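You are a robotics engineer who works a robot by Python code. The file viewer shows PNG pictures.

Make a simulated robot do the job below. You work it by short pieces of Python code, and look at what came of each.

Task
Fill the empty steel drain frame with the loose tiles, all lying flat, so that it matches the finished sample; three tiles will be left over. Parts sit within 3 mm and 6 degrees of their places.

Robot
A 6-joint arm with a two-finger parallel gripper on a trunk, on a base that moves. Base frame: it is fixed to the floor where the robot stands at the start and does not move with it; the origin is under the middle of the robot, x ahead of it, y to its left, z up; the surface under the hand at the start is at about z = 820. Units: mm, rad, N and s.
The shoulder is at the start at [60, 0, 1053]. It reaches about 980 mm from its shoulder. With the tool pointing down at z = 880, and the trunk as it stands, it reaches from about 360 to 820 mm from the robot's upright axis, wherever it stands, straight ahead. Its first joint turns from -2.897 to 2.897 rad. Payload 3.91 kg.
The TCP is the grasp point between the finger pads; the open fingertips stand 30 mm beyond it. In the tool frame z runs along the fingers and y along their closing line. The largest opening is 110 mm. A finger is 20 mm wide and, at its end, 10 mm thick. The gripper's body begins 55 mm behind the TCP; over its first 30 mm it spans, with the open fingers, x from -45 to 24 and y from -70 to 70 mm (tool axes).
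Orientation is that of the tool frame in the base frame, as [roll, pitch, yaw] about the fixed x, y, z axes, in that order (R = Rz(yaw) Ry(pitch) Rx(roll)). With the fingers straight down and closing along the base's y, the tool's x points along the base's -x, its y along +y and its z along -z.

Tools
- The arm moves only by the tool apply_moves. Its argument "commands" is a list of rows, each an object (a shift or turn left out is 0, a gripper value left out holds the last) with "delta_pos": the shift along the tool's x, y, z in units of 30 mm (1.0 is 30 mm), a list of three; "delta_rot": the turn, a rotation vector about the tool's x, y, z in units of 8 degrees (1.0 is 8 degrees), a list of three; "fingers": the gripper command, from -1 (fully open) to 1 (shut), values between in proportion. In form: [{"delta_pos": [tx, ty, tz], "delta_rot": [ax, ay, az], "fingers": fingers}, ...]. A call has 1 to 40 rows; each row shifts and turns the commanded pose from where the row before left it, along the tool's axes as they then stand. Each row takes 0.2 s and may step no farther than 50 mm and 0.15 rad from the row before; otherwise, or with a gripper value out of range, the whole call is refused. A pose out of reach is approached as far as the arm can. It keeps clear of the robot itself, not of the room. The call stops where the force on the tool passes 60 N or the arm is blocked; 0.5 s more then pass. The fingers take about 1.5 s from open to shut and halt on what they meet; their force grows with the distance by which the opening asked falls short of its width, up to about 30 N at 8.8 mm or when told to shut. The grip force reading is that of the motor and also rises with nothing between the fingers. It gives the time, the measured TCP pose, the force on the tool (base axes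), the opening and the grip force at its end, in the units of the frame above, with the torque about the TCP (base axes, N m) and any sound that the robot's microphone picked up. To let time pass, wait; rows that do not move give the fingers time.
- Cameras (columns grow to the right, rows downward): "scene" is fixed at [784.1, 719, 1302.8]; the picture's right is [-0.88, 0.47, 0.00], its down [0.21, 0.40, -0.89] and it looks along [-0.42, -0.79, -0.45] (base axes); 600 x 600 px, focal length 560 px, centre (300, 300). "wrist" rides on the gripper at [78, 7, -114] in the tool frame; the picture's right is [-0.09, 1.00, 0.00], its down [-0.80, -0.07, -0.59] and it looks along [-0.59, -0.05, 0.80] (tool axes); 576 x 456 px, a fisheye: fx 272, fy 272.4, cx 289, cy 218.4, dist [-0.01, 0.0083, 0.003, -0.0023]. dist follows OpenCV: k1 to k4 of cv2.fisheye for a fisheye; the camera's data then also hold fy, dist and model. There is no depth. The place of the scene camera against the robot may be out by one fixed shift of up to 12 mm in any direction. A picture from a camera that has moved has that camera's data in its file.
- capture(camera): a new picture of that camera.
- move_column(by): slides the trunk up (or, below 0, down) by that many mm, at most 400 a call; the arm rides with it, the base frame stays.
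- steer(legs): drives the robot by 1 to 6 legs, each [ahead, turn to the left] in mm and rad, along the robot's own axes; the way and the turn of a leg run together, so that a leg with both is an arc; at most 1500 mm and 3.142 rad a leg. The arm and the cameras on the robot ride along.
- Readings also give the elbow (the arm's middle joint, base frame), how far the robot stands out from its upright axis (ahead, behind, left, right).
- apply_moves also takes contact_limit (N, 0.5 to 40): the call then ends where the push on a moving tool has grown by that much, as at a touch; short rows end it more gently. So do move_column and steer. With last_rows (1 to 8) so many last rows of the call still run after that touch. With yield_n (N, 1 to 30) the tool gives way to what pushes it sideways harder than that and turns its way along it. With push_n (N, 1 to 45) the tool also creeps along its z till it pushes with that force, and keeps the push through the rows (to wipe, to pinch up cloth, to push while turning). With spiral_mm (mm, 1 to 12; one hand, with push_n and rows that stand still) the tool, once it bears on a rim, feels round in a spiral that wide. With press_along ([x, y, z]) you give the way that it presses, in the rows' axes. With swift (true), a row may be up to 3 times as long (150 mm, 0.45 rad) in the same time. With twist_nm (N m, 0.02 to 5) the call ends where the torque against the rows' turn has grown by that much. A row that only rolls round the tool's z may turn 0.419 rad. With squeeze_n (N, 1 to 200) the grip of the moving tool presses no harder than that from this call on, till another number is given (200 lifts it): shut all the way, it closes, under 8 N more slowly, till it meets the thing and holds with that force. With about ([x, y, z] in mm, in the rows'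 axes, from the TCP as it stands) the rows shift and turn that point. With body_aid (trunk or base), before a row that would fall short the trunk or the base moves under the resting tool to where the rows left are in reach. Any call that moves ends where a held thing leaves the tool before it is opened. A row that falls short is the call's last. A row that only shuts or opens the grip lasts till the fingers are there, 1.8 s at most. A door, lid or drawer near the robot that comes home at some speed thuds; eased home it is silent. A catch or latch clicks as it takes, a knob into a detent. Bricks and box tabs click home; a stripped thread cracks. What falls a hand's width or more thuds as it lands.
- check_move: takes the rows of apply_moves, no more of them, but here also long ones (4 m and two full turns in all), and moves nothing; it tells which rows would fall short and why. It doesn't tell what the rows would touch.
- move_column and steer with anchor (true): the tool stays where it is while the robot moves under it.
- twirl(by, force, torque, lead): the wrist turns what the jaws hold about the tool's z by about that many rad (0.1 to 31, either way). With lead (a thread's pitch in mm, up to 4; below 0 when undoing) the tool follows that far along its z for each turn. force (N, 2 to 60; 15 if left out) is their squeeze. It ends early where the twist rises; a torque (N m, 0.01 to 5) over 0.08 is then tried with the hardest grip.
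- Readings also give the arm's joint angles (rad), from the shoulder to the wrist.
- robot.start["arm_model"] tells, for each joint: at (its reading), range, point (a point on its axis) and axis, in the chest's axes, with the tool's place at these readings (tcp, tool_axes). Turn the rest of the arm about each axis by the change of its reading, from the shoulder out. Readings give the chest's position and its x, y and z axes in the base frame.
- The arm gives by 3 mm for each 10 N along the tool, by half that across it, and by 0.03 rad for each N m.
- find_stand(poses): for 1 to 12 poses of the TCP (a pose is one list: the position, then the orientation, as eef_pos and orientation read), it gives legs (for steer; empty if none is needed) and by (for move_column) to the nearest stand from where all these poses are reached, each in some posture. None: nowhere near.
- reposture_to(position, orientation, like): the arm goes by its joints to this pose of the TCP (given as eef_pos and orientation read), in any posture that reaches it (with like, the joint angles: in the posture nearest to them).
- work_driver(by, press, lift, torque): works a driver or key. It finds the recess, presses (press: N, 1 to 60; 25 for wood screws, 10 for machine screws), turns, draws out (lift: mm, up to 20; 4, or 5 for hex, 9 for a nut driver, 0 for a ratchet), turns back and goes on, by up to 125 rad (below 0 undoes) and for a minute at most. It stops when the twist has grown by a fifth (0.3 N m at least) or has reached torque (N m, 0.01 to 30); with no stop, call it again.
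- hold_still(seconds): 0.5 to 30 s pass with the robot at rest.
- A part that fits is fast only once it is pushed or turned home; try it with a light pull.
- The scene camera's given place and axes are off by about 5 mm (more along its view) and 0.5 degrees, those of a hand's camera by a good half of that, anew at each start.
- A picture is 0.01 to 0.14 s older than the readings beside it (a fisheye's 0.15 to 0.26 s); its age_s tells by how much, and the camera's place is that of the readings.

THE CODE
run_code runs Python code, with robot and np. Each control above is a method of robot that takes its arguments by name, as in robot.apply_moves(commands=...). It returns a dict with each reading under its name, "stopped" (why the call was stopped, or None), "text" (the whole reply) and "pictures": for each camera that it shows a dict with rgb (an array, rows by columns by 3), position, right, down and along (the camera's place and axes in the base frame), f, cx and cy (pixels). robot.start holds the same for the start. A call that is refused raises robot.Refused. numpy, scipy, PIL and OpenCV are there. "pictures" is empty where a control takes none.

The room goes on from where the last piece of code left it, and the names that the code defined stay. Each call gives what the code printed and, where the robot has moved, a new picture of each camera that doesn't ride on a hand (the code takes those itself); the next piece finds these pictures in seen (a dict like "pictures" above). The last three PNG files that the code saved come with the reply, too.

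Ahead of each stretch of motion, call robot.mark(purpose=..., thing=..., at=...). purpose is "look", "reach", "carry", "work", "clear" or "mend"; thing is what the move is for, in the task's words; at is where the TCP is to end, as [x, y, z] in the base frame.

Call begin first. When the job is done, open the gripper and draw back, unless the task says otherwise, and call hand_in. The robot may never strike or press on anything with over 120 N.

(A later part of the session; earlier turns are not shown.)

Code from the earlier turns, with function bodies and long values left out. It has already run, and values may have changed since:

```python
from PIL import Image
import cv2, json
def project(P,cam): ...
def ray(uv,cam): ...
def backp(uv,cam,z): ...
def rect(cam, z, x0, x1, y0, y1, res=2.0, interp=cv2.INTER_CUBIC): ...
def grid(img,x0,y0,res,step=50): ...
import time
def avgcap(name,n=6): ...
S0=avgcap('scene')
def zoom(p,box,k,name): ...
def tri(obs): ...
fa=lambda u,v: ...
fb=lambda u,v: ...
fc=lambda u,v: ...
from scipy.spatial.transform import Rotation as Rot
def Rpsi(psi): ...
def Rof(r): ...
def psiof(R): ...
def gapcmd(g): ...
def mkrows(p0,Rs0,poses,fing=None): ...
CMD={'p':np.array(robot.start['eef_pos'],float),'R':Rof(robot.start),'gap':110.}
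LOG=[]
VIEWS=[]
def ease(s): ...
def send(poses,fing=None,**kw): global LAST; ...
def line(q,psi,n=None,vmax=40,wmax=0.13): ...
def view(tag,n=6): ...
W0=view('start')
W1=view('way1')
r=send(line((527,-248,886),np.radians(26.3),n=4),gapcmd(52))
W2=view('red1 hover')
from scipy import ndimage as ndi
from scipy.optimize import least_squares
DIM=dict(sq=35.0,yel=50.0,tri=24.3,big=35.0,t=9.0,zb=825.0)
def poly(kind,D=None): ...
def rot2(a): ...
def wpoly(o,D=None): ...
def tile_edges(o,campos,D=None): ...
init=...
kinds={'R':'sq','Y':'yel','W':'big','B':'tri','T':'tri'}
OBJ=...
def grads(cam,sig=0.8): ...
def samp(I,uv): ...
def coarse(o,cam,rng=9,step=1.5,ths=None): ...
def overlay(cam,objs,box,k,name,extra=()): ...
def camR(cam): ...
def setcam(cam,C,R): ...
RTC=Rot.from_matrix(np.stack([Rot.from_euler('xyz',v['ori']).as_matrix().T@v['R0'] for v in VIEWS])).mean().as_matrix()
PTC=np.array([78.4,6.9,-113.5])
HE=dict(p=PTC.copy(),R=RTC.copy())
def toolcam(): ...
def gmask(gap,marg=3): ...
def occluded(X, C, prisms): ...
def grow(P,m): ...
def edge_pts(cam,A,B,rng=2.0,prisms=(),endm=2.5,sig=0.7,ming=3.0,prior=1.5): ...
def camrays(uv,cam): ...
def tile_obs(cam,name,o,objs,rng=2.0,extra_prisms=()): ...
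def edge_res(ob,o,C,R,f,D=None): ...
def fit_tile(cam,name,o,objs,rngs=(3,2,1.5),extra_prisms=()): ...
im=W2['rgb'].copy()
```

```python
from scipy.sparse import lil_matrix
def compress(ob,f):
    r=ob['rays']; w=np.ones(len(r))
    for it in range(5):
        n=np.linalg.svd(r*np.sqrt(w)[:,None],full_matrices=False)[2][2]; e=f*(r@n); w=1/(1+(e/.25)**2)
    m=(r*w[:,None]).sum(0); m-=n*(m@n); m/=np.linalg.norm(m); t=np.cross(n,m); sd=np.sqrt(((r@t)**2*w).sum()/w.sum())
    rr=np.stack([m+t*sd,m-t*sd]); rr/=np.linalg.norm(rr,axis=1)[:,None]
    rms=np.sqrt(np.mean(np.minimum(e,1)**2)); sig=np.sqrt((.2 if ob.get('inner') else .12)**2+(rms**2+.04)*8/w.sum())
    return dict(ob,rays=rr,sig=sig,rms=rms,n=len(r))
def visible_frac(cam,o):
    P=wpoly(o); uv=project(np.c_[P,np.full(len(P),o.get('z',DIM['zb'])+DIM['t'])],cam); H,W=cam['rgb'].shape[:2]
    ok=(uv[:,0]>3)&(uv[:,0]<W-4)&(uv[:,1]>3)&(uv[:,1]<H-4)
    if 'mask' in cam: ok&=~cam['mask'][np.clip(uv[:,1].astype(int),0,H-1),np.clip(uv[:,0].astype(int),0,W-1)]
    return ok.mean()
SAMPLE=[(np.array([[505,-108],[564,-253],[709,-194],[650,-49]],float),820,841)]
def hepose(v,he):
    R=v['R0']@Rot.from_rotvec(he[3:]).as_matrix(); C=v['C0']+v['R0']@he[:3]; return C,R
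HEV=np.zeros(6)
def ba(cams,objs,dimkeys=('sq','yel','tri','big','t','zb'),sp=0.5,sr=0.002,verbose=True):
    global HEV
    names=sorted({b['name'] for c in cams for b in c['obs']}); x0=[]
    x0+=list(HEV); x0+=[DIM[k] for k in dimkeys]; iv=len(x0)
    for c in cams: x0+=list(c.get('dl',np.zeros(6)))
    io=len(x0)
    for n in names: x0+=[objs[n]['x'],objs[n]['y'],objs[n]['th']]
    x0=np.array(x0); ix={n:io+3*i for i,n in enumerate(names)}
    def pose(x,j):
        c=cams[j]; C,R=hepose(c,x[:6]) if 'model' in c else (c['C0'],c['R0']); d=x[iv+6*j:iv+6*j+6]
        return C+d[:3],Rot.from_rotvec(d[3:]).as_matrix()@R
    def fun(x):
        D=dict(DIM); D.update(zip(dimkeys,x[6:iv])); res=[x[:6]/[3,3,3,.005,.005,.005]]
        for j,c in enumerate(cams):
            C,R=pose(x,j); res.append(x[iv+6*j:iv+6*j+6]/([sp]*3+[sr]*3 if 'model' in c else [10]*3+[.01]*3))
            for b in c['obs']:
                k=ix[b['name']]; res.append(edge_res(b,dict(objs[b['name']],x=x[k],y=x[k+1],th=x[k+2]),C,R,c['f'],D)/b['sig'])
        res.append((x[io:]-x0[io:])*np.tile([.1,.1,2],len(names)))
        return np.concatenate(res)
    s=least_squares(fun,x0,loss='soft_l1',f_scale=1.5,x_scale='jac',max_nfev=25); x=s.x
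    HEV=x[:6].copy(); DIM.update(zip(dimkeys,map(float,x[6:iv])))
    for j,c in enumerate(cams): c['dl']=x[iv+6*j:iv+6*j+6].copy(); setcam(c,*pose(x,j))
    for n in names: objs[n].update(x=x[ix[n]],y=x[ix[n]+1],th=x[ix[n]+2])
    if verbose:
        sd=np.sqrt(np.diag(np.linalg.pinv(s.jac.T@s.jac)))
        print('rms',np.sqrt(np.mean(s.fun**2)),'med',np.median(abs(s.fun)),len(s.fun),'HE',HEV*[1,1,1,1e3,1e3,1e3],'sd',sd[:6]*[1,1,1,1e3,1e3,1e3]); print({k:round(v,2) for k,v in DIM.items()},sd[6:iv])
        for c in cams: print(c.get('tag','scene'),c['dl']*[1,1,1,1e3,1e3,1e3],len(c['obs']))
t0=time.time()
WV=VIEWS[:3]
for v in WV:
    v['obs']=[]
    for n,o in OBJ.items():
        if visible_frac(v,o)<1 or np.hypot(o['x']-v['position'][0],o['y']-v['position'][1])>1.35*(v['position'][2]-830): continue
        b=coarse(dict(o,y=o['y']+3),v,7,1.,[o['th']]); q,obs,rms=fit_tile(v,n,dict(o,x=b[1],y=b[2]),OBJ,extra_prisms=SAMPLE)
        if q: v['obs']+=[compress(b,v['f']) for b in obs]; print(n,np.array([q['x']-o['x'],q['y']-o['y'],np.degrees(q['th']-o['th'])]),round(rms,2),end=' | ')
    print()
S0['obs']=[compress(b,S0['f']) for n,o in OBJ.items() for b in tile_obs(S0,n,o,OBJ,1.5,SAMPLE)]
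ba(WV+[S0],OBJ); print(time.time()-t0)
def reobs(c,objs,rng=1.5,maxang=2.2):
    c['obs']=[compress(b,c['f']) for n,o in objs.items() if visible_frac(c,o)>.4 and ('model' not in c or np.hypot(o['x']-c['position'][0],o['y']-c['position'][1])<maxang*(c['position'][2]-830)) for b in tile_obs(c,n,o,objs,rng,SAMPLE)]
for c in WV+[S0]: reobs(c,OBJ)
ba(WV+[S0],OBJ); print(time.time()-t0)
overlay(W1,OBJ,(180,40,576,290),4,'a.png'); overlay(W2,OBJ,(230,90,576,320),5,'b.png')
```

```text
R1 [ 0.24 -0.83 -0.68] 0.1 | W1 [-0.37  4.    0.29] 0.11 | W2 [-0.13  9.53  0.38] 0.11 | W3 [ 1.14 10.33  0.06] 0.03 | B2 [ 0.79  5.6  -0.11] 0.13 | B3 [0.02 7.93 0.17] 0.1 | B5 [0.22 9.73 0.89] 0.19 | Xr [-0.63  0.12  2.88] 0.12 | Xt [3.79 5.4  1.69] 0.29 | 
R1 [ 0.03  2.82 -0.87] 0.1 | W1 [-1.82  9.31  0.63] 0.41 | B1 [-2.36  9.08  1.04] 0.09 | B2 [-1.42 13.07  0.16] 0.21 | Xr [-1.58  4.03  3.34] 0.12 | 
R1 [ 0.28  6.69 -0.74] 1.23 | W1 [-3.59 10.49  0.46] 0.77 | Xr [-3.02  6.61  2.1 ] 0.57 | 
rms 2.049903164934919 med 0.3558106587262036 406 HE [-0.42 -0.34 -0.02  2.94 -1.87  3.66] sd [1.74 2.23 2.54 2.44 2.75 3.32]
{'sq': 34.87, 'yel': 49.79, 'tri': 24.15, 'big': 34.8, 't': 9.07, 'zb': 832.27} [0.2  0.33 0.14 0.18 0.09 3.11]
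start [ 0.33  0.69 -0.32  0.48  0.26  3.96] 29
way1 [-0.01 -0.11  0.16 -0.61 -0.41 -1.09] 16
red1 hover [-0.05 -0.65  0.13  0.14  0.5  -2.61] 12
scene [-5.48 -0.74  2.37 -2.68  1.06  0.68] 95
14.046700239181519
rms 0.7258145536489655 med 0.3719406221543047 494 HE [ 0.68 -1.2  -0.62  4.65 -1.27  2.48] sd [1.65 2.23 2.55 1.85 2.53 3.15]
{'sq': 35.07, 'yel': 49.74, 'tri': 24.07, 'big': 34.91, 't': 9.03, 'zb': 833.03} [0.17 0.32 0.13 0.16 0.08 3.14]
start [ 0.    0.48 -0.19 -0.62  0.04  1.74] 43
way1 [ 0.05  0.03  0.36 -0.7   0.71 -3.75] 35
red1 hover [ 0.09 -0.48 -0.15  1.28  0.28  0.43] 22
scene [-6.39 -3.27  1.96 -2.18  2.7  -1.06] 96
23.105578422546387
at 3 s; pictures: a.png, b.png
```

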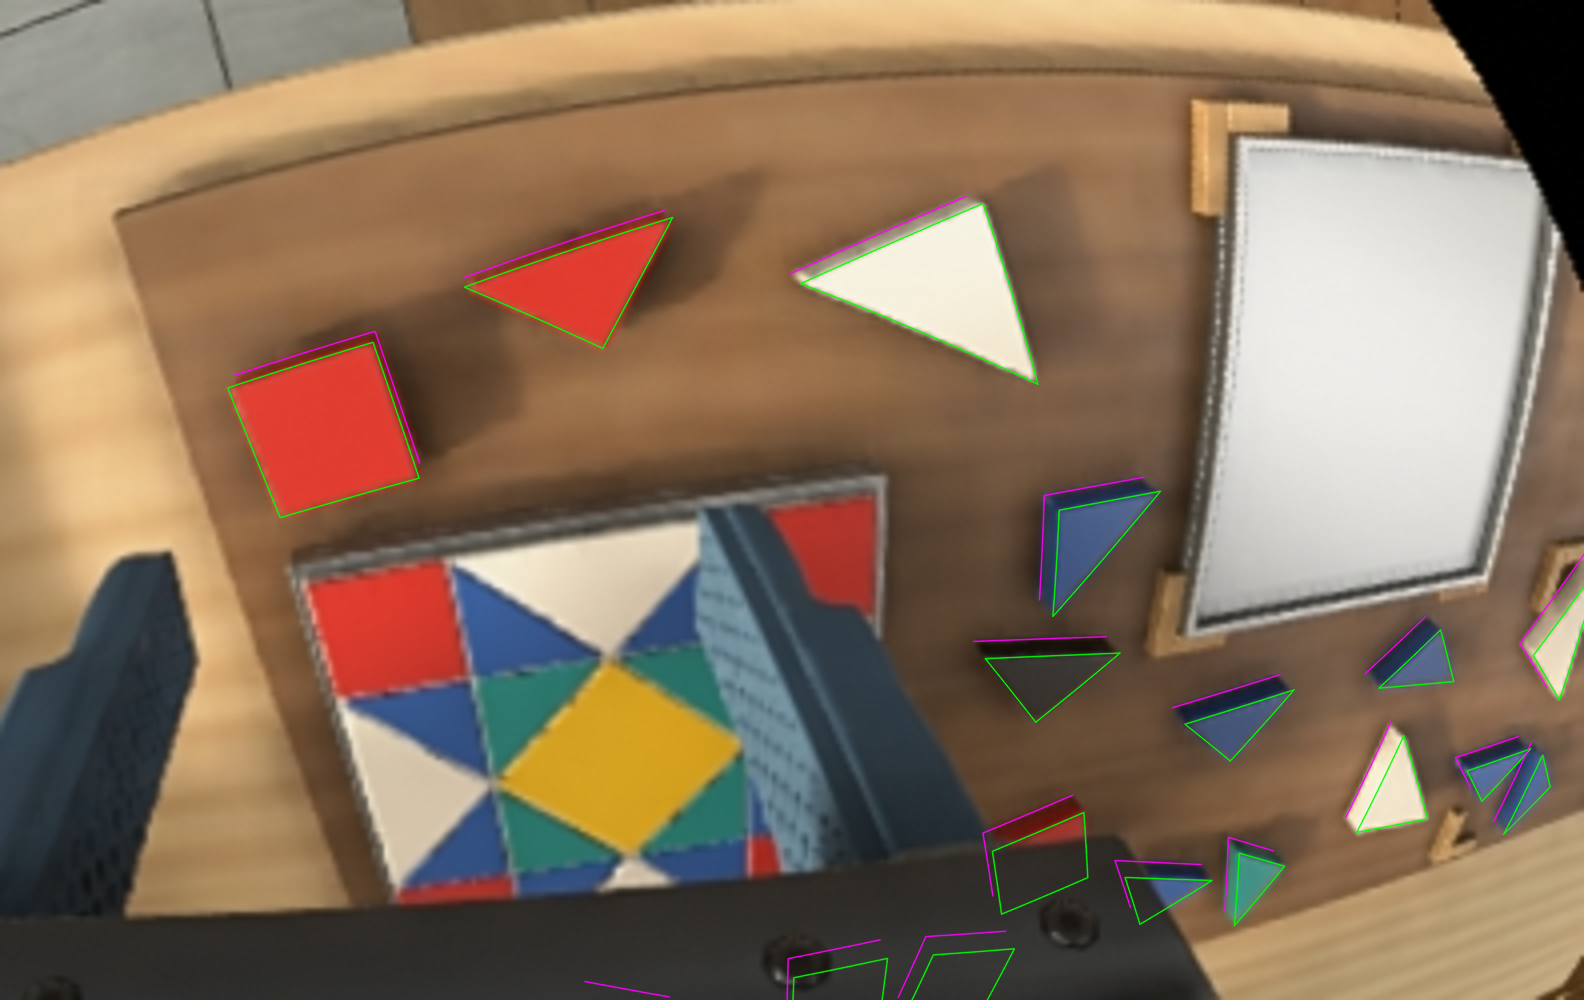

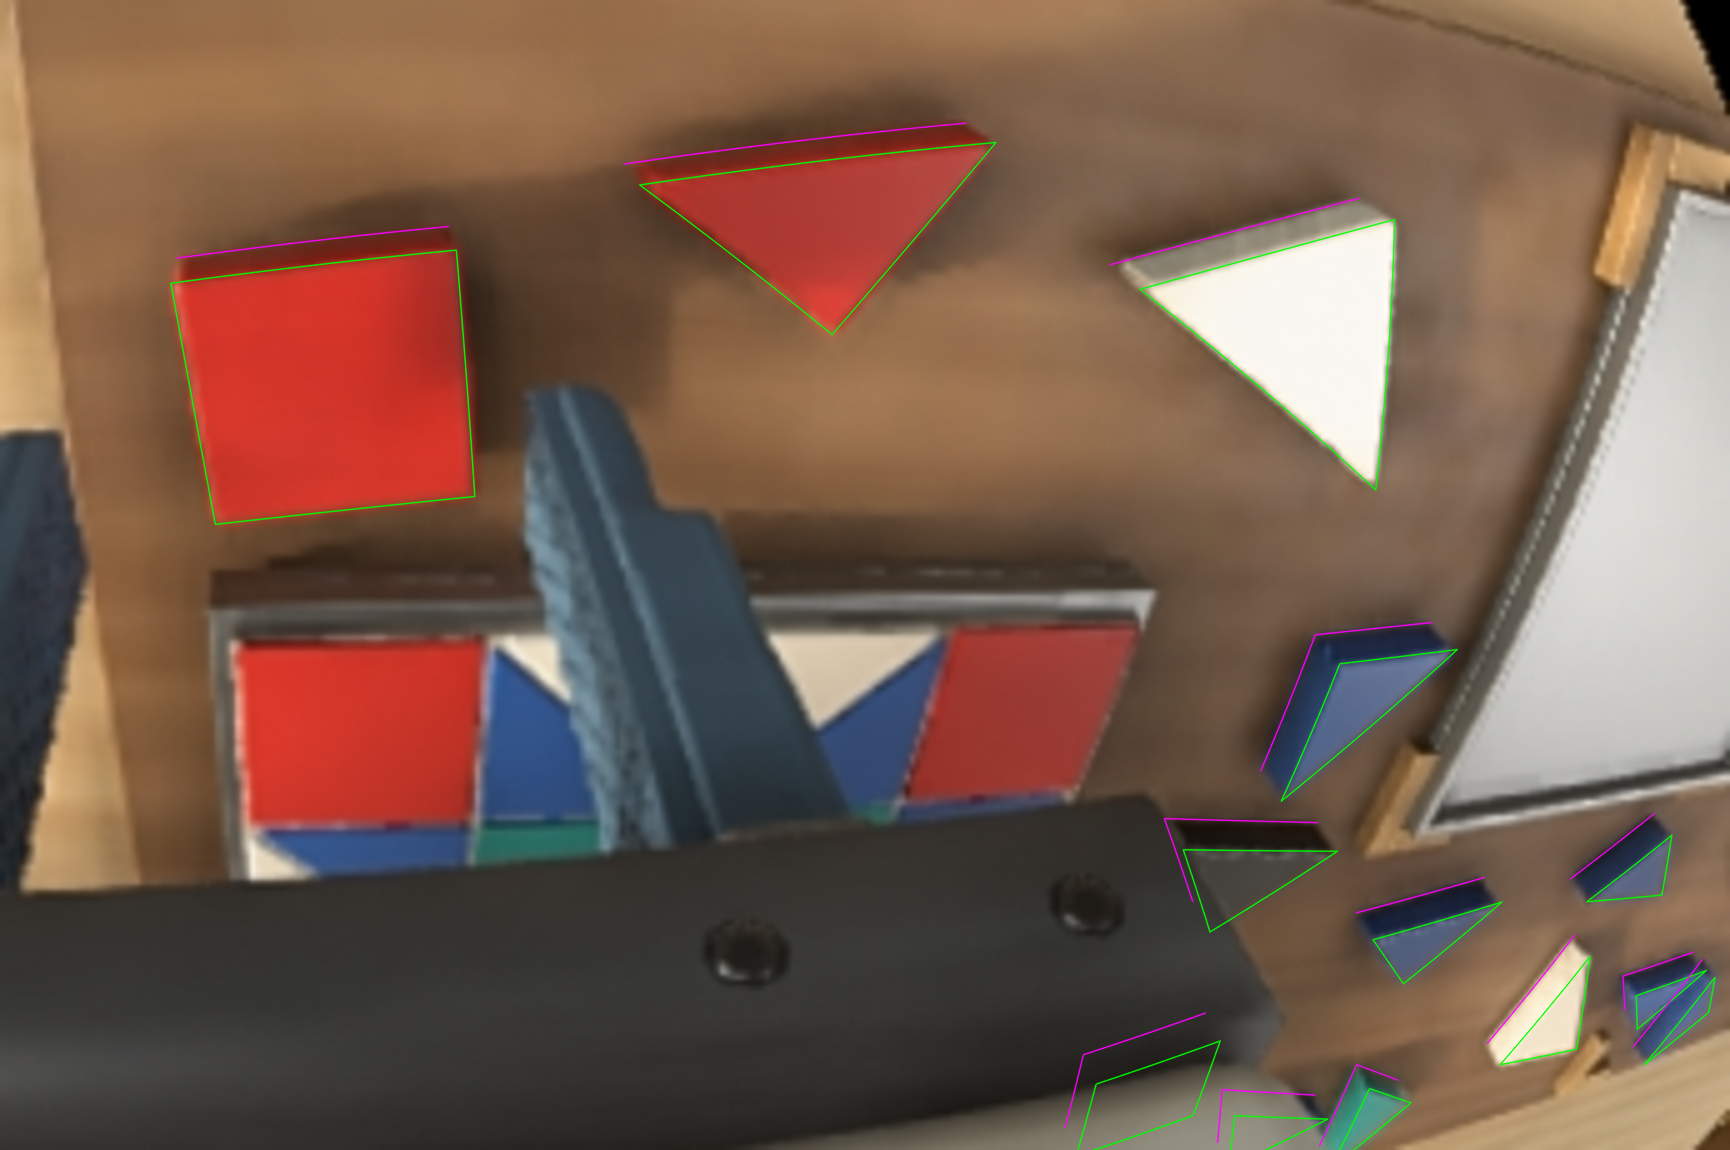

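```python
def tile_imgs(ims,cols):
    h=max(i.shape[0] for i in ims); w=max(i.shape[1] for i in ims); rows=(len(ims)+cols-1)//cols
    out=np.zeros((h*rows,w*cols,3),np.uint8)
    for k,i in enumerate(ims): out[k//cols*h:k//cols*h+i.shape[0],k%cols*w:k%cols*w+i.shape[1]]=i
    return out
def crop_draw(cam,pc,box,k,segs,gam=1.0):
    rgb=(255*(cam['rgbf']/255)**gam).clip(0,255).astype(np.uint8)
    im=np.array(Image.fromarray(rgb).crop(box).resize(((box[2]-box[0])*k,(box[3]-box[1])*k),Image.BICUBIC))
    for sg in segs:
        A,B=np.array(sg[0],float),np.array(sg[1],float); uv=project(A+(B-A)*np.linspace(0,1,12)[:,None],pc); uv=(uv+.5-box[:2])*k-.5
        if np.abs(uv).max()<1e4: cv2.polylines(im,[np.round(uv*16).astype(np.int32)],False,sg[2] if len(sg)>2 else (255,255,0),1,cv2.LINE_AA,4)
    return im
def finger_segs(g):
    S=[]
    for s in(-1,1):
        y=s*g/2; S+=[((10,y,30),(-10,y,30)),((10,y,30),(10,y+s*10,30)),((10,y,30),(10,y,0)),((-10,y,30),(-10,y,0)),((10,y+s*10,30),(10,y+s*10,10))]
    return S
HE=dict(p=PTC+RTC@HEV[:3],R=RTC@Rot.from_rotvec(HEV[3:]).as_matrix())
def show_fingers(vs):
    ims=[]; tc=toolcam()
    for s in(-1,1):
        for v in vs:
            c=np.round(project(np.array([3,s*(v['gap']/2+3),27.]),tc)).astype(int)
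            ims.append(crop_draw(v,tc,(c[0]-22,c[1]-20,c[0]+22,c[1]+30),12,finger_segs(v['gap']),.7))
    Image.fromarray(tile_imgs(ims,len(vs))).save('a.png')
show_fingers(VIEWS[:3])
```

```text
at 3 s; pictures: a.png
```

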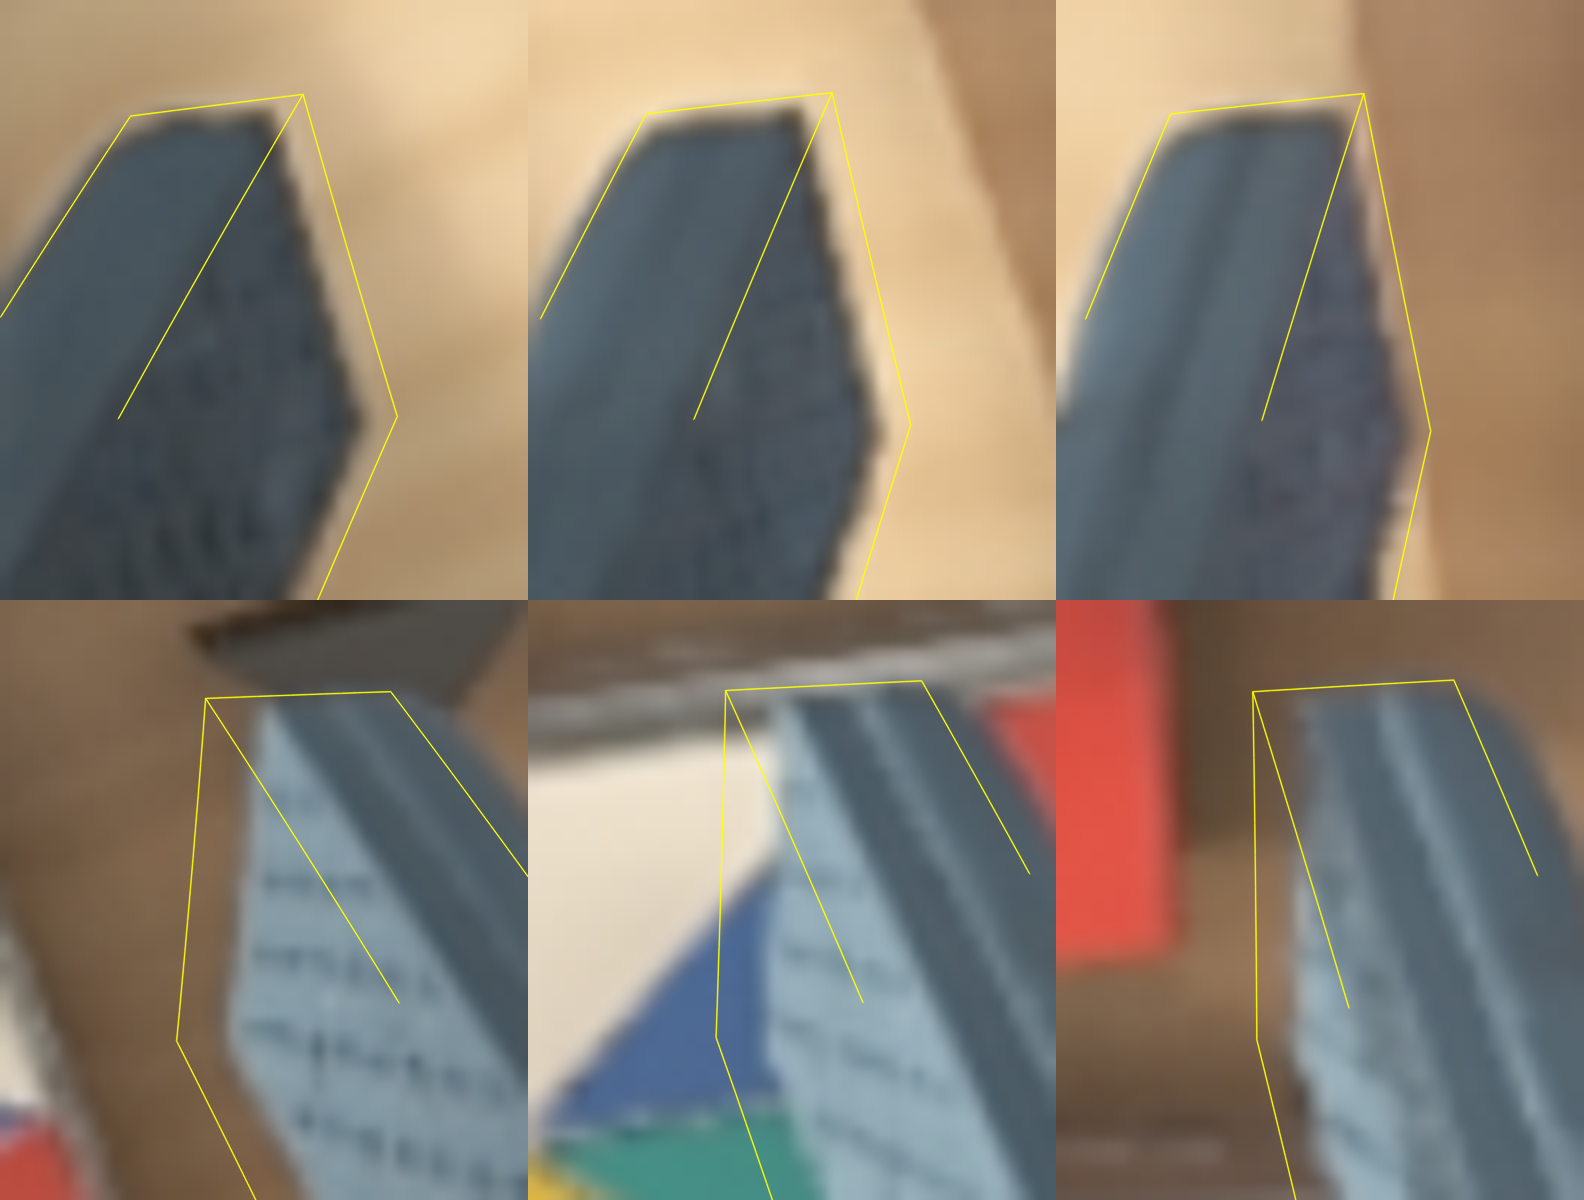

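```python
FP=dict(off=1.5,hw=9.5)
def fsegs(g,off,hw):
    S=[]
    for s in(-1,1):
        y=s*(g/2+off); S+=[((hw,y,30),(-hw,y,30)),((hw,y,30),(hw,y+s*3.5,30)),((hw,y,28),(hw,y,-20)),((-hw,y,28),(-hw,y,-5))]
    return [(np.array(a,float),np.array(b,float)) for a,b in S]
def finger_obs(v,rng):
    tc=toolcam(); c=dict(v); c.pop('mask',None); setcam(c,tc['position'],camR(tc)); out=[]
    for i,(A,B) in enumerate(fsegs(v['gap'],FP['off'],FP['hw'])):
        uv,g=edge_pts(c,A,B,rng,endm=1.0 if i%4==1 else 2.5,ming=2)
        if len(uv)>=4: out.append(compress(dict(i=i,uv=uv,rays=camrays(uv,v),gap=v['gap']),272))
    return out
def finger_res(obs,he,off,hw):
    C=PTC+RTC@he[:3]; R=RTC@Rot.from_rotvec(he[3:]).as_matrix(); res=[]
    for b in obs:
        A,B=fsegs(b['gap'],off,hw)[b['i']]; n=np.cross(A-C,B-C); n/=np.linalg.norm(n); res.append(272*(b['rays']@(R.T@n))/(b['sig']*(2 if b['i']%4==1 else 1)))
    return np.concatenate(res)
he=HEV.copy()
for rng in(2.5,1.5,1.2):
    obs=[b for v in VIEWS[:3] for b in finger_obs(v,rng)]
    s=least_squares(lambda x:np.r_[finger_res(obs,x[:6],x[6],x[7]),x[:3]/3,(x[3:6]-HEV[3:])/.003],np.r_[he,FP['off'],FP['hw']],loss='soft_l1',x_scale='jac')
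    he=s.x[:6]; FP.update(off=s.x[6],hw=s.x[7]); HE=dict(p=PTC+RTC@he[:3],R=RTC@Rot.from_rotvec(he[3:]).as_matrix())
    sd=np.sqrt(np.diag(np.linalg.pinv(s.jac.T@s.jac))); sc=[1,1,1,1e3,1e3,1e3,1,1]
    print(s.x*sc,sd*sc,np.sqrt(np.mean(s.fun**2)),HE['p'])
print([(b['i'],b['n'],round(b['rms'],2)) for b in obs]); print(s.fun)
finger_segs=lambda g:fsegs(g,FP['off'],FP['hw']); show_fingers(VIEWS[:3])
print('cam offset in tool used by BA',PTC+RTC@HEV[:3])
```

```text
[ 0.3  -2.03  2.8   4.16 -2.59  5.5   1.11  9.79] [0.41 0.43 0.47 2.87 2.43 1.46 0.14 0.11] 0.8662419152254115 [  78.35    7.2  -110.04]
[-0.77 -1.73  1.86  4.44  3.37  5.37  1.45 10.05] [0.3  0.38 0.43 2.57 1.86 1.33 0.13 0.07] 0.9971774237300636 [  78.75    6.15 -110.98]
[-0.81 -1.77  1.87  3.99  3.63  5.4   1.44 10.07] [0.28 0.38 0.41 2.64 1.74 1.27 0.12 0.06] 1.0399082642278787 [  78.78    6.12 -110.94]
[(0, 23, np.float64(0.02)), (2, 52, np.float64(0.16)), (3, 31, np.float64(0.29)), (4, 24, np.float64(0.08)), (6, 51, np.float64(0.08)), (7, 31, np.float64(0.07)), (0, 24, np.float64(0.04)), (2, 48, np.float64(0.17)), (3, 31, np.float64(0.11)), (4, 23, np.float64(0.47)), (6, 49, np.float64(0.05)), (7, 30, np.float64(0.3)), (0, 24, np.float64(0.14)), (2, 45, np.float64(0.34)), (3, 30, np.float64(0.18)), (4, 24, np.float64(0.44)), (6, 47, np.float64(0.5)), (7, 30, np.float64(0.37))]
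[-0.15  0.33 -2.45 -3.07  0.39  0.15  0.22 -0.12 -0.15  0.83 -0.16 -0.19  0.5   0.57  0.52  0.65  0.89  0.85  0.33 -0.27 -1.68 -0.77  0.51  0.82 -0.39 -0.84
  0.66 -0.11 -1.9  -1.13  1.76  0.59 -0.77 -0.42  1.27  2.25 -0.27 -0.59  0.62 -0.22  1.63  0.98]
cam offset in tool used by BA [  79.67    7.69 -113.28]
at 3 s; pictures: a.png
```

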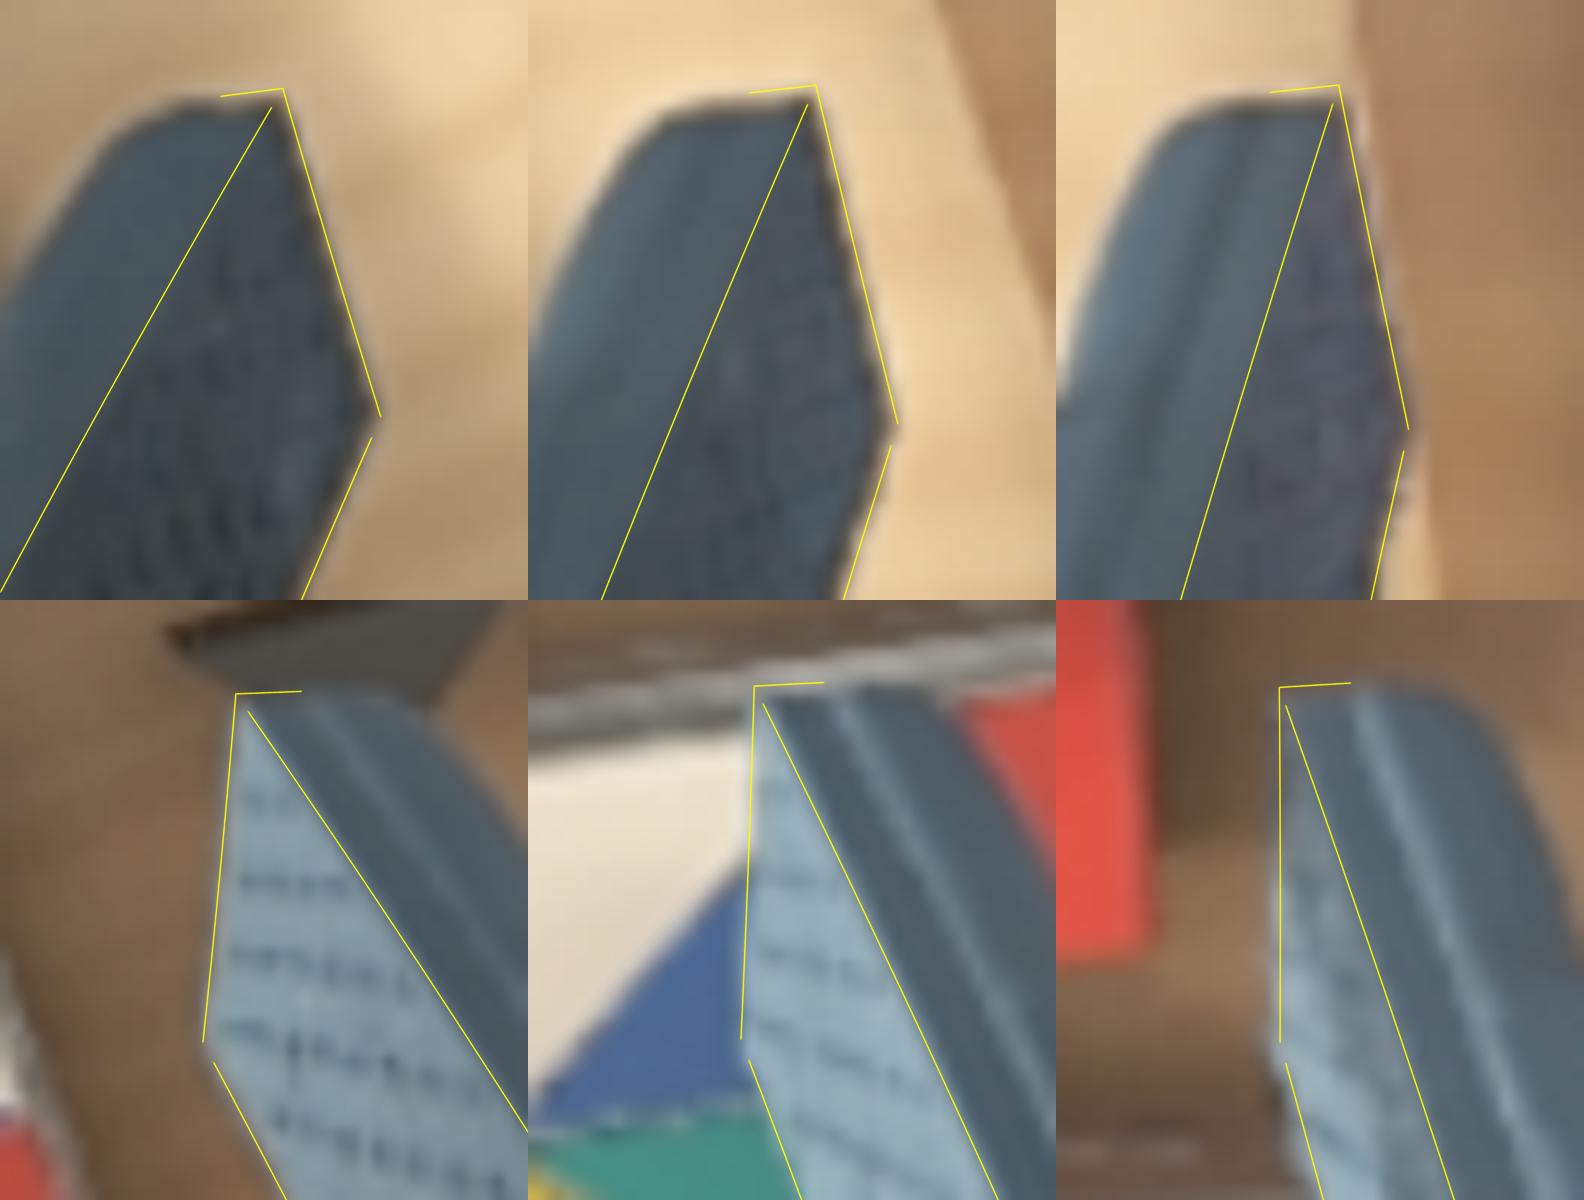

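```python
FOBS=obs
def ba(cams,objs,dimkeys=('zb',),sp=0.5,sr=0.002,verbose=True,freez=()):
    global HEV,HE
    names=sorted({b['name'] for c in cams for b in c['obs']}); x0=list(HEV)+[FP['off'],FP['hw']]+[DIM[k] for k in dimkeys]; iv=len(x0)
    for c in cams: x0+=list(c.get('dl',np.zeros(6)))
    io=len(x0)
    for n in names: x0+=[objs[n]['x'],objs[n]['y'],objs[n]['th']]
    x0=np.array(x0); ix={n:io+3*i for i,n in enumerate(names)}
    def pose(x,j):
        c=cams[j]; C,R=hepose(c,x[:6]) if 'model' in c else (c['C0'],c['R0']); d=x[iv+6*j:iv+6*j+6]
        return C+d[:3],Rot.from_rotvec(d[3:]).as_matrix()@R
    def fun(x):
        D=dict(DIM); D.update(zip(dimkeys,x[8:iv])); res=[x[:6]/[3,3,3,.005,.005,.005],finger_res(FOBS,x[:6],x[6],x[7])/1.5]
        for j,c in enumerate(cams):
            C,R=pose(x,j); res.append(x[iv+6*j:iv+6*j+6]/([sp]*3+[sr]*3 if 'model' in c else [10]*3+[.01]*3))
            for b in c['obs']:
                k=ix[b['name']]; res.append(edge_res(b,dict(objs[b['name']],x=x[k],y=x[k+1],th=x[k+2]),C,R,c['f'],D)/b['sig'])
        res.append((x[io:]-x0[io:])*np.tile([.1,.1,2],len(names)))
        return np.concatenate(res)
    s=least_squares(fun,x0,loss='soft_l1',f_scale=1.5,x_scale='jac',max_nfev=25); x=s.x
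    HEV=x[:6].copy(); DIM.update(zip(dimkeys,map(float,x[8:iv]))); FP.update(off=x[6],hw=x[7])
    HE=dict(p=PTC+RTC@HEV[:3],R=RTC@Rot.from_rotvec(HEV[3:]).as_matrix())
    for j,c in enumerate(cams): c['dl']=x[iv+6*j:iv+6*j+6].copy(); setcam(c,*pose(x,j))
    for n in names: objs[n].update(x=x[ix[n]],y=x[ix[n]+1],th=x[ix[n]+2])
    if verbose:
        sd=np.sqrt(np.diag(np.linalg.pinv(s.jac.T@s.jac)))
        print('rms',np.sqrt(np.mean(s.fun**2)),'med',np.median(abs(s.fun)),len(s.fun),'HE',HEV*[1,1,1,1e3,1e3,1e3],'sd',sd[:6]*[1,1,1,1e3,1e3,1e3],HE['p'],FP); print({k:round(v,2) for k,v in DIM.items()},sd[8:iv])
        for c in cams: print(c.get('tag','scene'),c['dl']*[1,1,1,1e3,1e3,1e3],len(c['obs']))
DIM.update(sq=35.,yel=49.91,tri=24.25,big=34.79,t=9.)
HEV=he.copy(); DIM['zb']=831.
ba(WV+[S0],OBJ)
def tcp_of(v):
    R=camR(v)@HE['R'].T; return v['position']-R@HE['p'],R
for v,c in zip(WV,[robot.start['eef_pos'],LOG[0]['cmd'],LOG[1]['cmd']]):
    p,R=tcp_of(v); Rg=v['R0']@RTC.T; print('vision',p,np.degrees(psiof(R)).round(2),R[:2,2]*1e3,'cmd',np.array(c),'eef',v['eef'],'givencam',v['C0']-Rg@PTC,Rg[:2,2]*1e3)
print({n:np.array([o['x'],o['y'],np.degrees(o['th'])]).round(1).tolist() for n,o in OBJ.items()})
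ims=[grid(rect(c,842,340,540,-60,170,4),340,-60,4,20) for c in(S0,W0,W1)]
Image.fromarray(tile_imgs(ims,2)).save('a.png')
```

```text
rms 0.7536566461083921 med 0.4139995336882476 530 HE [-0.38 -1.72  1.69  4.65  0.8   4.52] sd [0.27 0.29 0.51 1.73 1.68 1.56] [  78.81    6.55 -111.11] {'off': np.float64(1.5047781210725806), 'hw': np.float64(10.072564050244669)}
{'sq': 35.0, 'yel': 49.91, 'tri': 24.25, 'big': 34.79, 't': 9.0, 'zb': 831.18} [0.65]
start [-0.    0.6  -0.17 -2.48 -0.15  2.45] 43
way1 [ 0.01  0.02  0.33 -2.47  0.53 -3.09] 35
red1 hover [-0.05 -0.56 -0.14 -0.36  0.23  1.1 ] 22
scene [-5.31 -3.49  0.17 -2.31  2.82 -1.04] 96
vision [ 463.35 -174.43 1069.31] 0.05 [-0.43 -1.78] cmd [ 462.8 -173.4 1070.4] eef [ 462.8 -173.4 1070.4] givencam [ 463.32 -174.95 1069.45] [-0.58  0.7 ]
vision [ 504.39 -222.8   964.6 ] 16.88 [2.21 0.01] cmd [ 505. -222.  965.] eef [ 505.5 -221.9  964.1] givencam [ 504.39 -222.31  964.35] [2.74 2.49]
vision [ 527.21 -248.15  885.69] 26.17 [3.05 0.28] cmd [ 527. -248.  886.] eef [ 528.6 -248.2  886.6] givencam [ 527.31 -247.63  885.86] [3.28 0.64]
{'R1': [522.2, -245.9, 28.2], 'R2': [616.6, 11.9, 38.3], 'R3': [678.4, 12.5, 11.2], 'R4': [412.8, 315.1, 50.1], 'Y': [330.2, 248.8, 17.1], 'W1': [446.9, -112.6, 86.4], 'W2': [469.9, 233.4, 210.9], 'W3': [563.2, 181.4, 241.4], 'W4': [478.7, 345.1, 292.8], 'B1': [500.5, -44.5, 161.2], 'B2': [549.6, 61.4, 298.8], 'B3': [498.1, 143.2, 106.1], 'B4': [627.1, 79.6, 274.8], 'B5': [538.3, 252.1, 294.5], 'B6': [535.9, 305.1, 21.3], 'B7': [323.9, 313.4, 212.9], 'B8': [717.0, -104.1, 38.7], 'T1': [319.1, 173.8, 288.7], 'T2': [374.8, 199.5, 298.5], 'T3': [266.2, 285.9, 9.7], 'T4': [608.8, 131.5, 40.3], 'Xr': [478.9, -194.9, 302.9], 'Xk': [550.6, -29.7, 285.3], 'Xt': [691.6, -35.2, 24.0]}
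at 3 s; pictures: a.png
```

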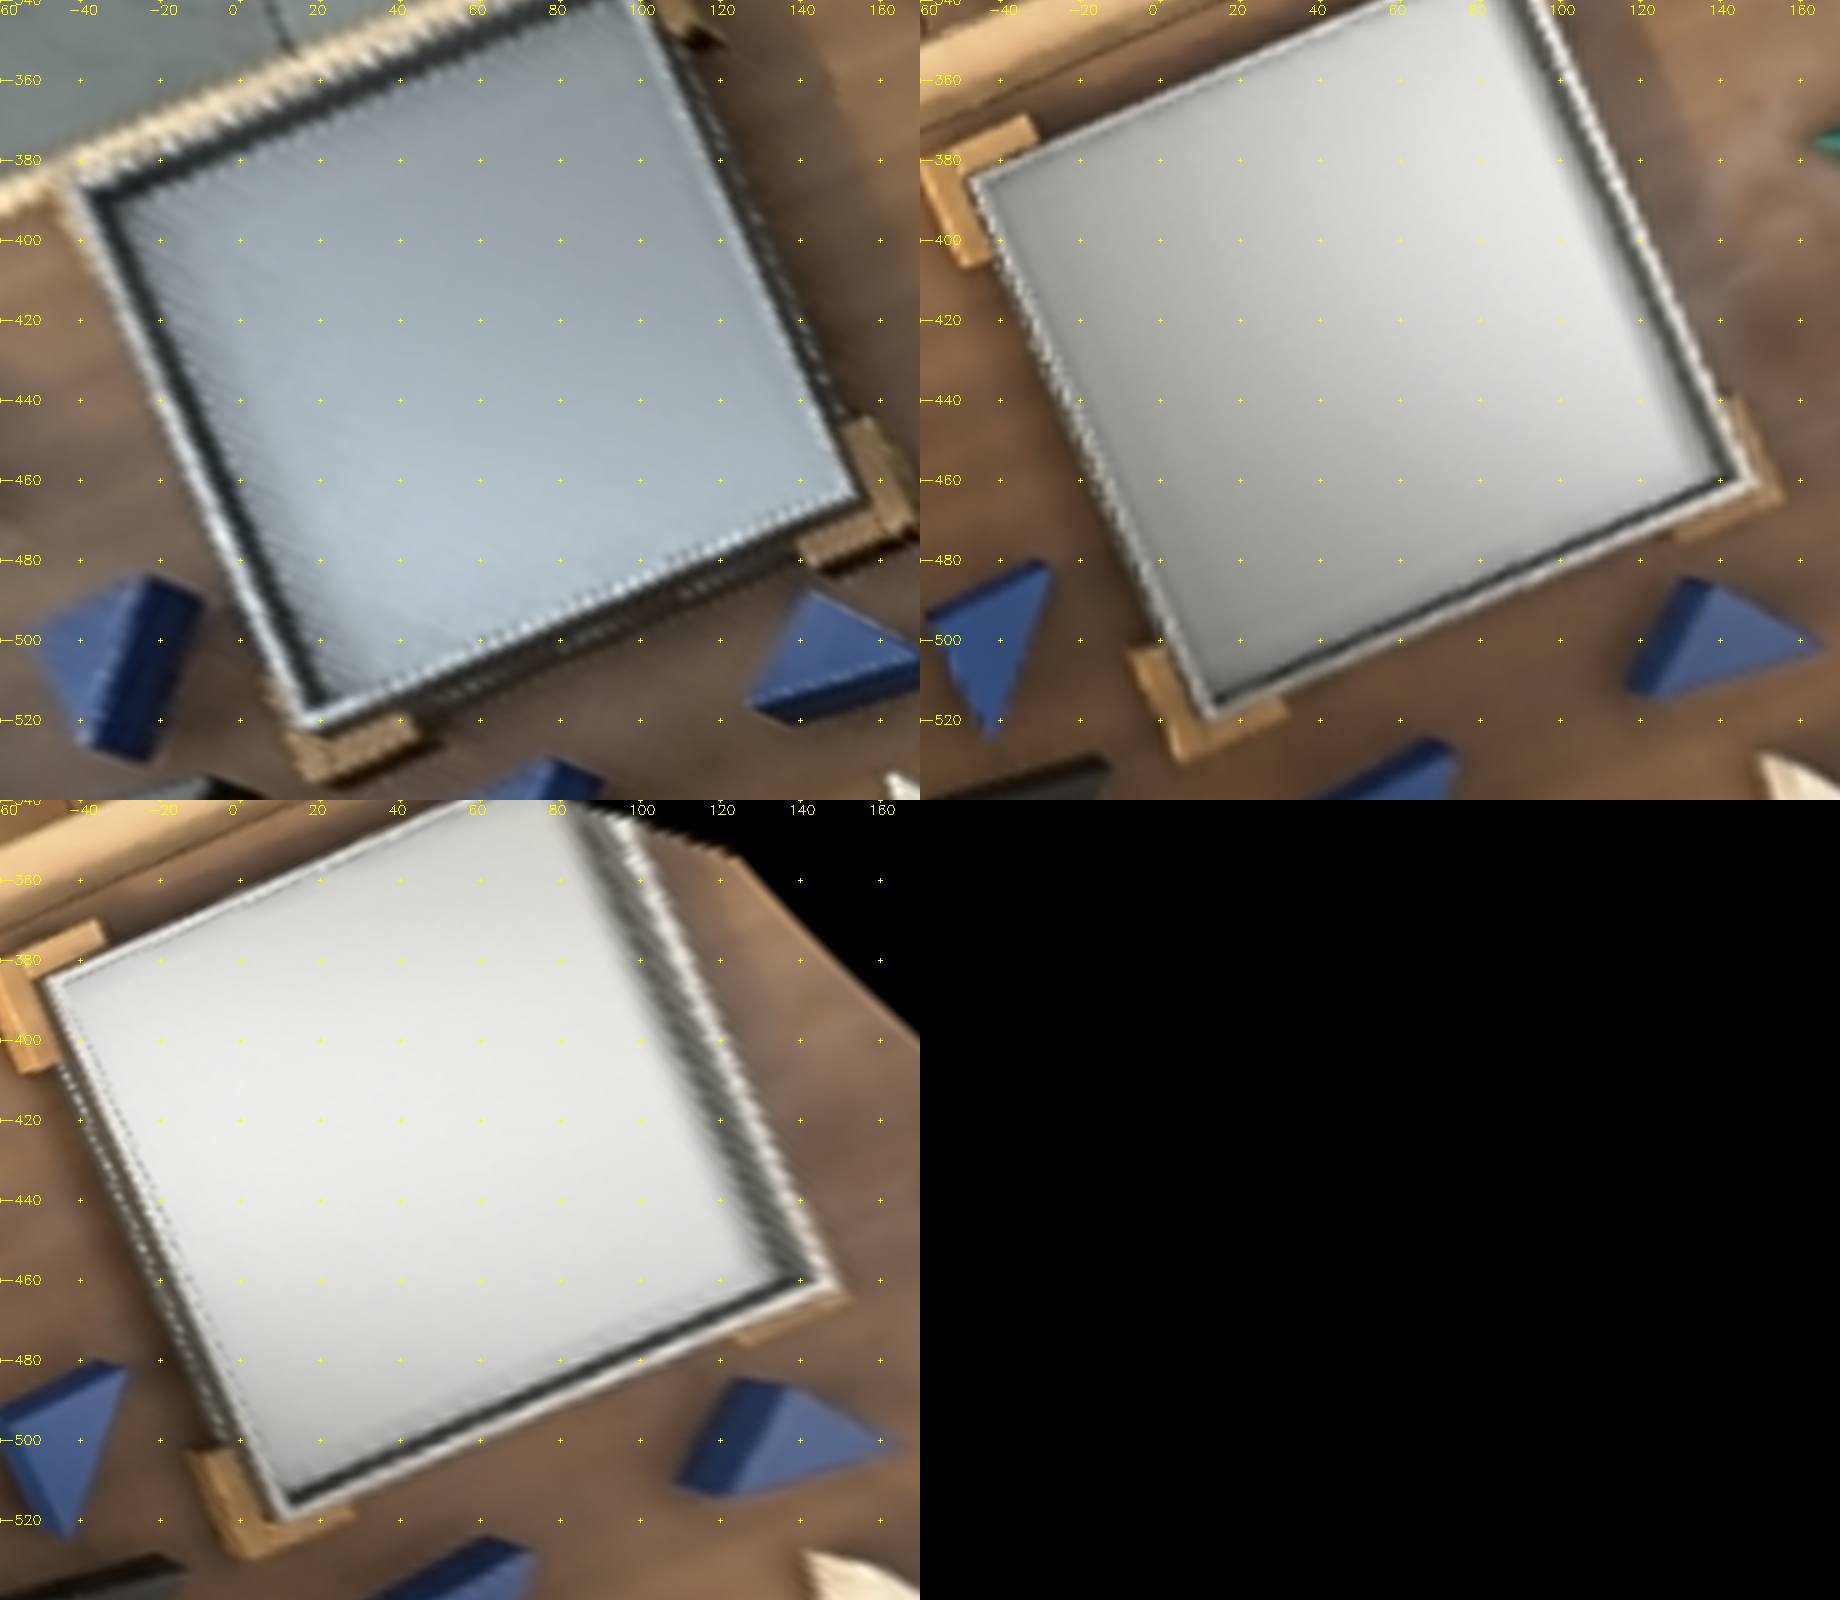

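```python
def locate(v,objs,rngs=(2.5,1.5),sp=0.5,sr=0.002,verbose=True,free=()):
    # camera pose of a wrist view against known tiles
    v['mask']=gmask(v['gap']+3) if 'mask' not in v else v['mask']
    if 'C0' not in v: v['C0']=np.array(v['position'],float); v['R0']=camR(v)
    C0,Rr=hepose(v,HEV); d=v.get('dl',np.zeros(6))
    pose=lambda d:(C0+d[:3],Rot.from_rotvec(d[3:]).as_matrix()@Rr)
    setcam(v,*pose(d))
    for rng in rngs:
        reobs(v,objs,rng)
        def fun(d):
            C,R=pose(d); return np.concatenate([d/([sp]*3+[sr]*3)]+[edge_res(b,objs[b['name']],C,R,v['f'])/(b['sig']*1.3) for b in v['obs'] if b['name'] not in free])
        s=least_squares(fun,d,loss='soft_l1',f_scale=1.5,x_scale=[1,1,1,.003,.003,.003]); d=s.x; setcam(v,*pose(d))
    v['dl']=d; p,R=tcp_of(v)
    if verbose: print(v['tag'],'tcp',p,'psi %.2f'%np.degrees(psiof(R)),'tilt',R[:2,2]*1e3,'| -cmd',p-v.get('cmd',p),'%.2f'%np.degrees(psiof(R)-psiof(v.get('cmdR',R))),'| dl',d*[1,1,1,1e3,1e3,1e3],'n',len(v['obs']),'rms %.2f'%np.sqrt(np.mean(s.fun**2)))
    return p,R
_view=view
def view(tag,n=6):
    v=_view(tag,n); v['cmd']=CMD['p'].copy(); v['cmdR']=CMD['R'].copy(); v['C0']=np.array(v['position'],float); v['R0']=camR(v); return v
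o=OBJ['R1']
robot.mark(purpose='reach',thing='red square tile',at=[522,-246,866])
r=send(line((o['x'],o['y'],866.4),o['th'],n=3),gapcmd(44))
v=view('R1 down'); locate(v,OBJ)
overlay(v,OBJ,(200,110,420,290),6,'a.png')
```

```text
t 3.8 n 3 pos [522.9, -246.7, 865.8] err [ 0.75 -0.77 -0.6 ] rot err(mrad) [ 2.35 -1.01  0.7 ] F [0.3, 0.3, 1.0] gap 43.9 0.1 stopped None
R1 down tcp [ 522.31 -246.53  865.97] psi 28.02 tilt [0.44 1.09] | -cmd [ 0.16 -0.6  -0.43] -0.22 | dl [-0.7  -0.7   0.   -1.64  2.4  -4.6 ] n 18 rms 1.04
at 4 s; pictures: scene, a.png
```

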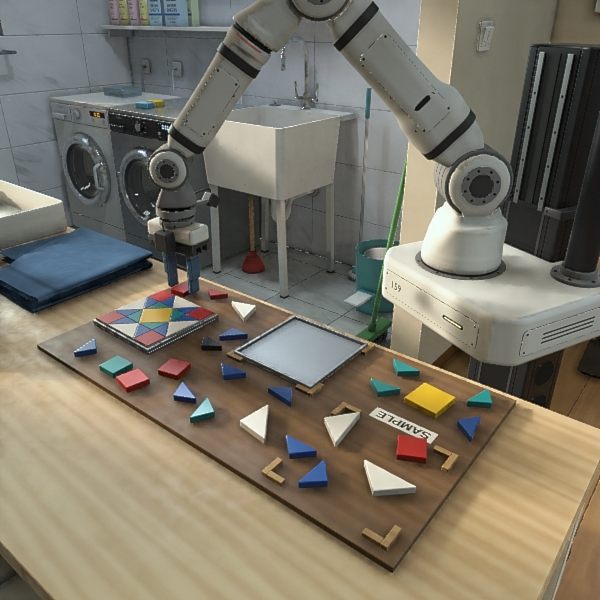

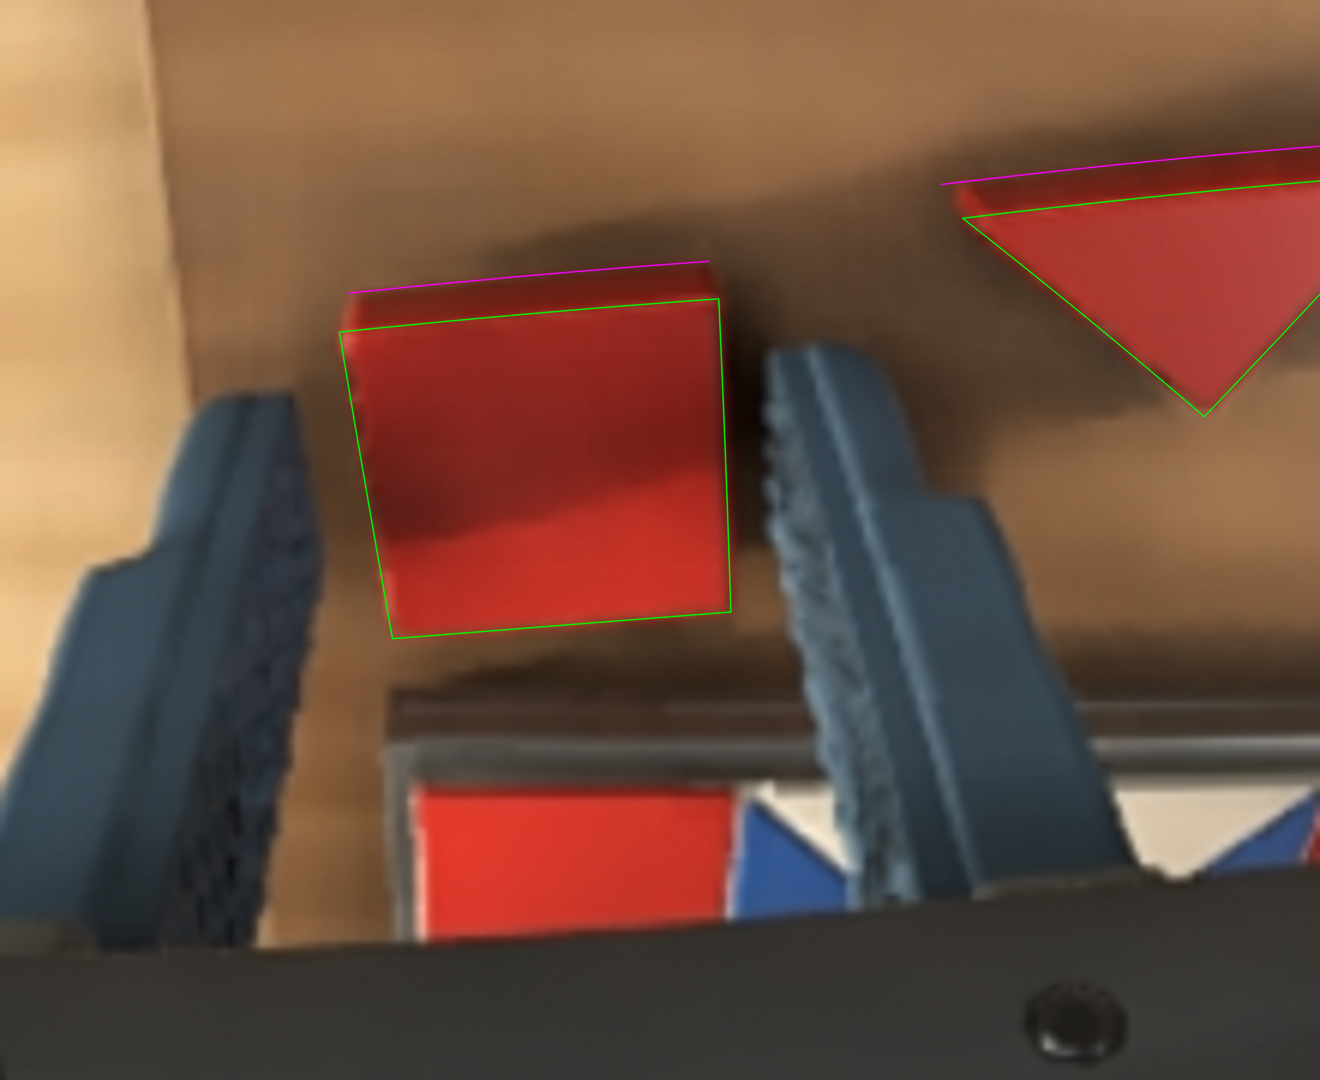

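```python
def still(n=1): return [(CMD['p'].copy(),CMD['R'].copy()) for _ in range(n)]
r=send(still(1),1.0,squeeze_n=10)
v=view('R1 grip'); locate(v,OBJ,free=('R1',))
overlay(v,OBJ,(200,110,420,290),6,'a.png'); print(r['text'])
```

```text
t 5.1 n 1 pos [523.1, -246.8, 865.9] err [ 0.95 -0.87 -0.5 ] rot err(mrad) [ 3.23 -0.53  2.7 ] F [-0.7, 0.2, 0.8] gap 34.9 8.6 stopped None
R1 grip tcp [ 522.62 -246.7   865.8 ] psi 28.39 tilt [ 0.07 -0.1 ] | -cmd [ 0.47 -0.77 -0.6 ] 0.15 | dl [-0.54 -1.1  -0.3  -2.97  1.57  1.29] n 17 rms 0.92
t: 5.1
eef_pos: [523.1, -246.8, 865.9]
orientation: [3.139, 0.002, -2.646]
wrist_force: [-0.7, 0.2, 0.8]
mean force: [-0.22, -0.04, 0.42]
moment: [-0.02, -0.02, 0.01]
finger_gap: 34.9
finger_force: 8.6
joint angles: [0.489, 0.658, 0.0, 1.848, 0.003, 0.635, -0.986]
elbow: [300.4, -128.9, 1346.4]
joints allow a turn about the tool's z of: [4.014, -1.92]
trunk travel left (down, up): [-478.0, 132.0]
robot x, y, heading: [1.1, -1.9, -0.0]
stands out: [582.0, 260.0, 263.0, 307.0]
chest position: [-0.8, 0.2, 1052.6]
chest axes: [[1.0, 0.0, -0.0001], [0.0, 1.0, 0.0], [0.0001, 0.0, 1.0]]
at 5 s; pictures: scene, a.png
```

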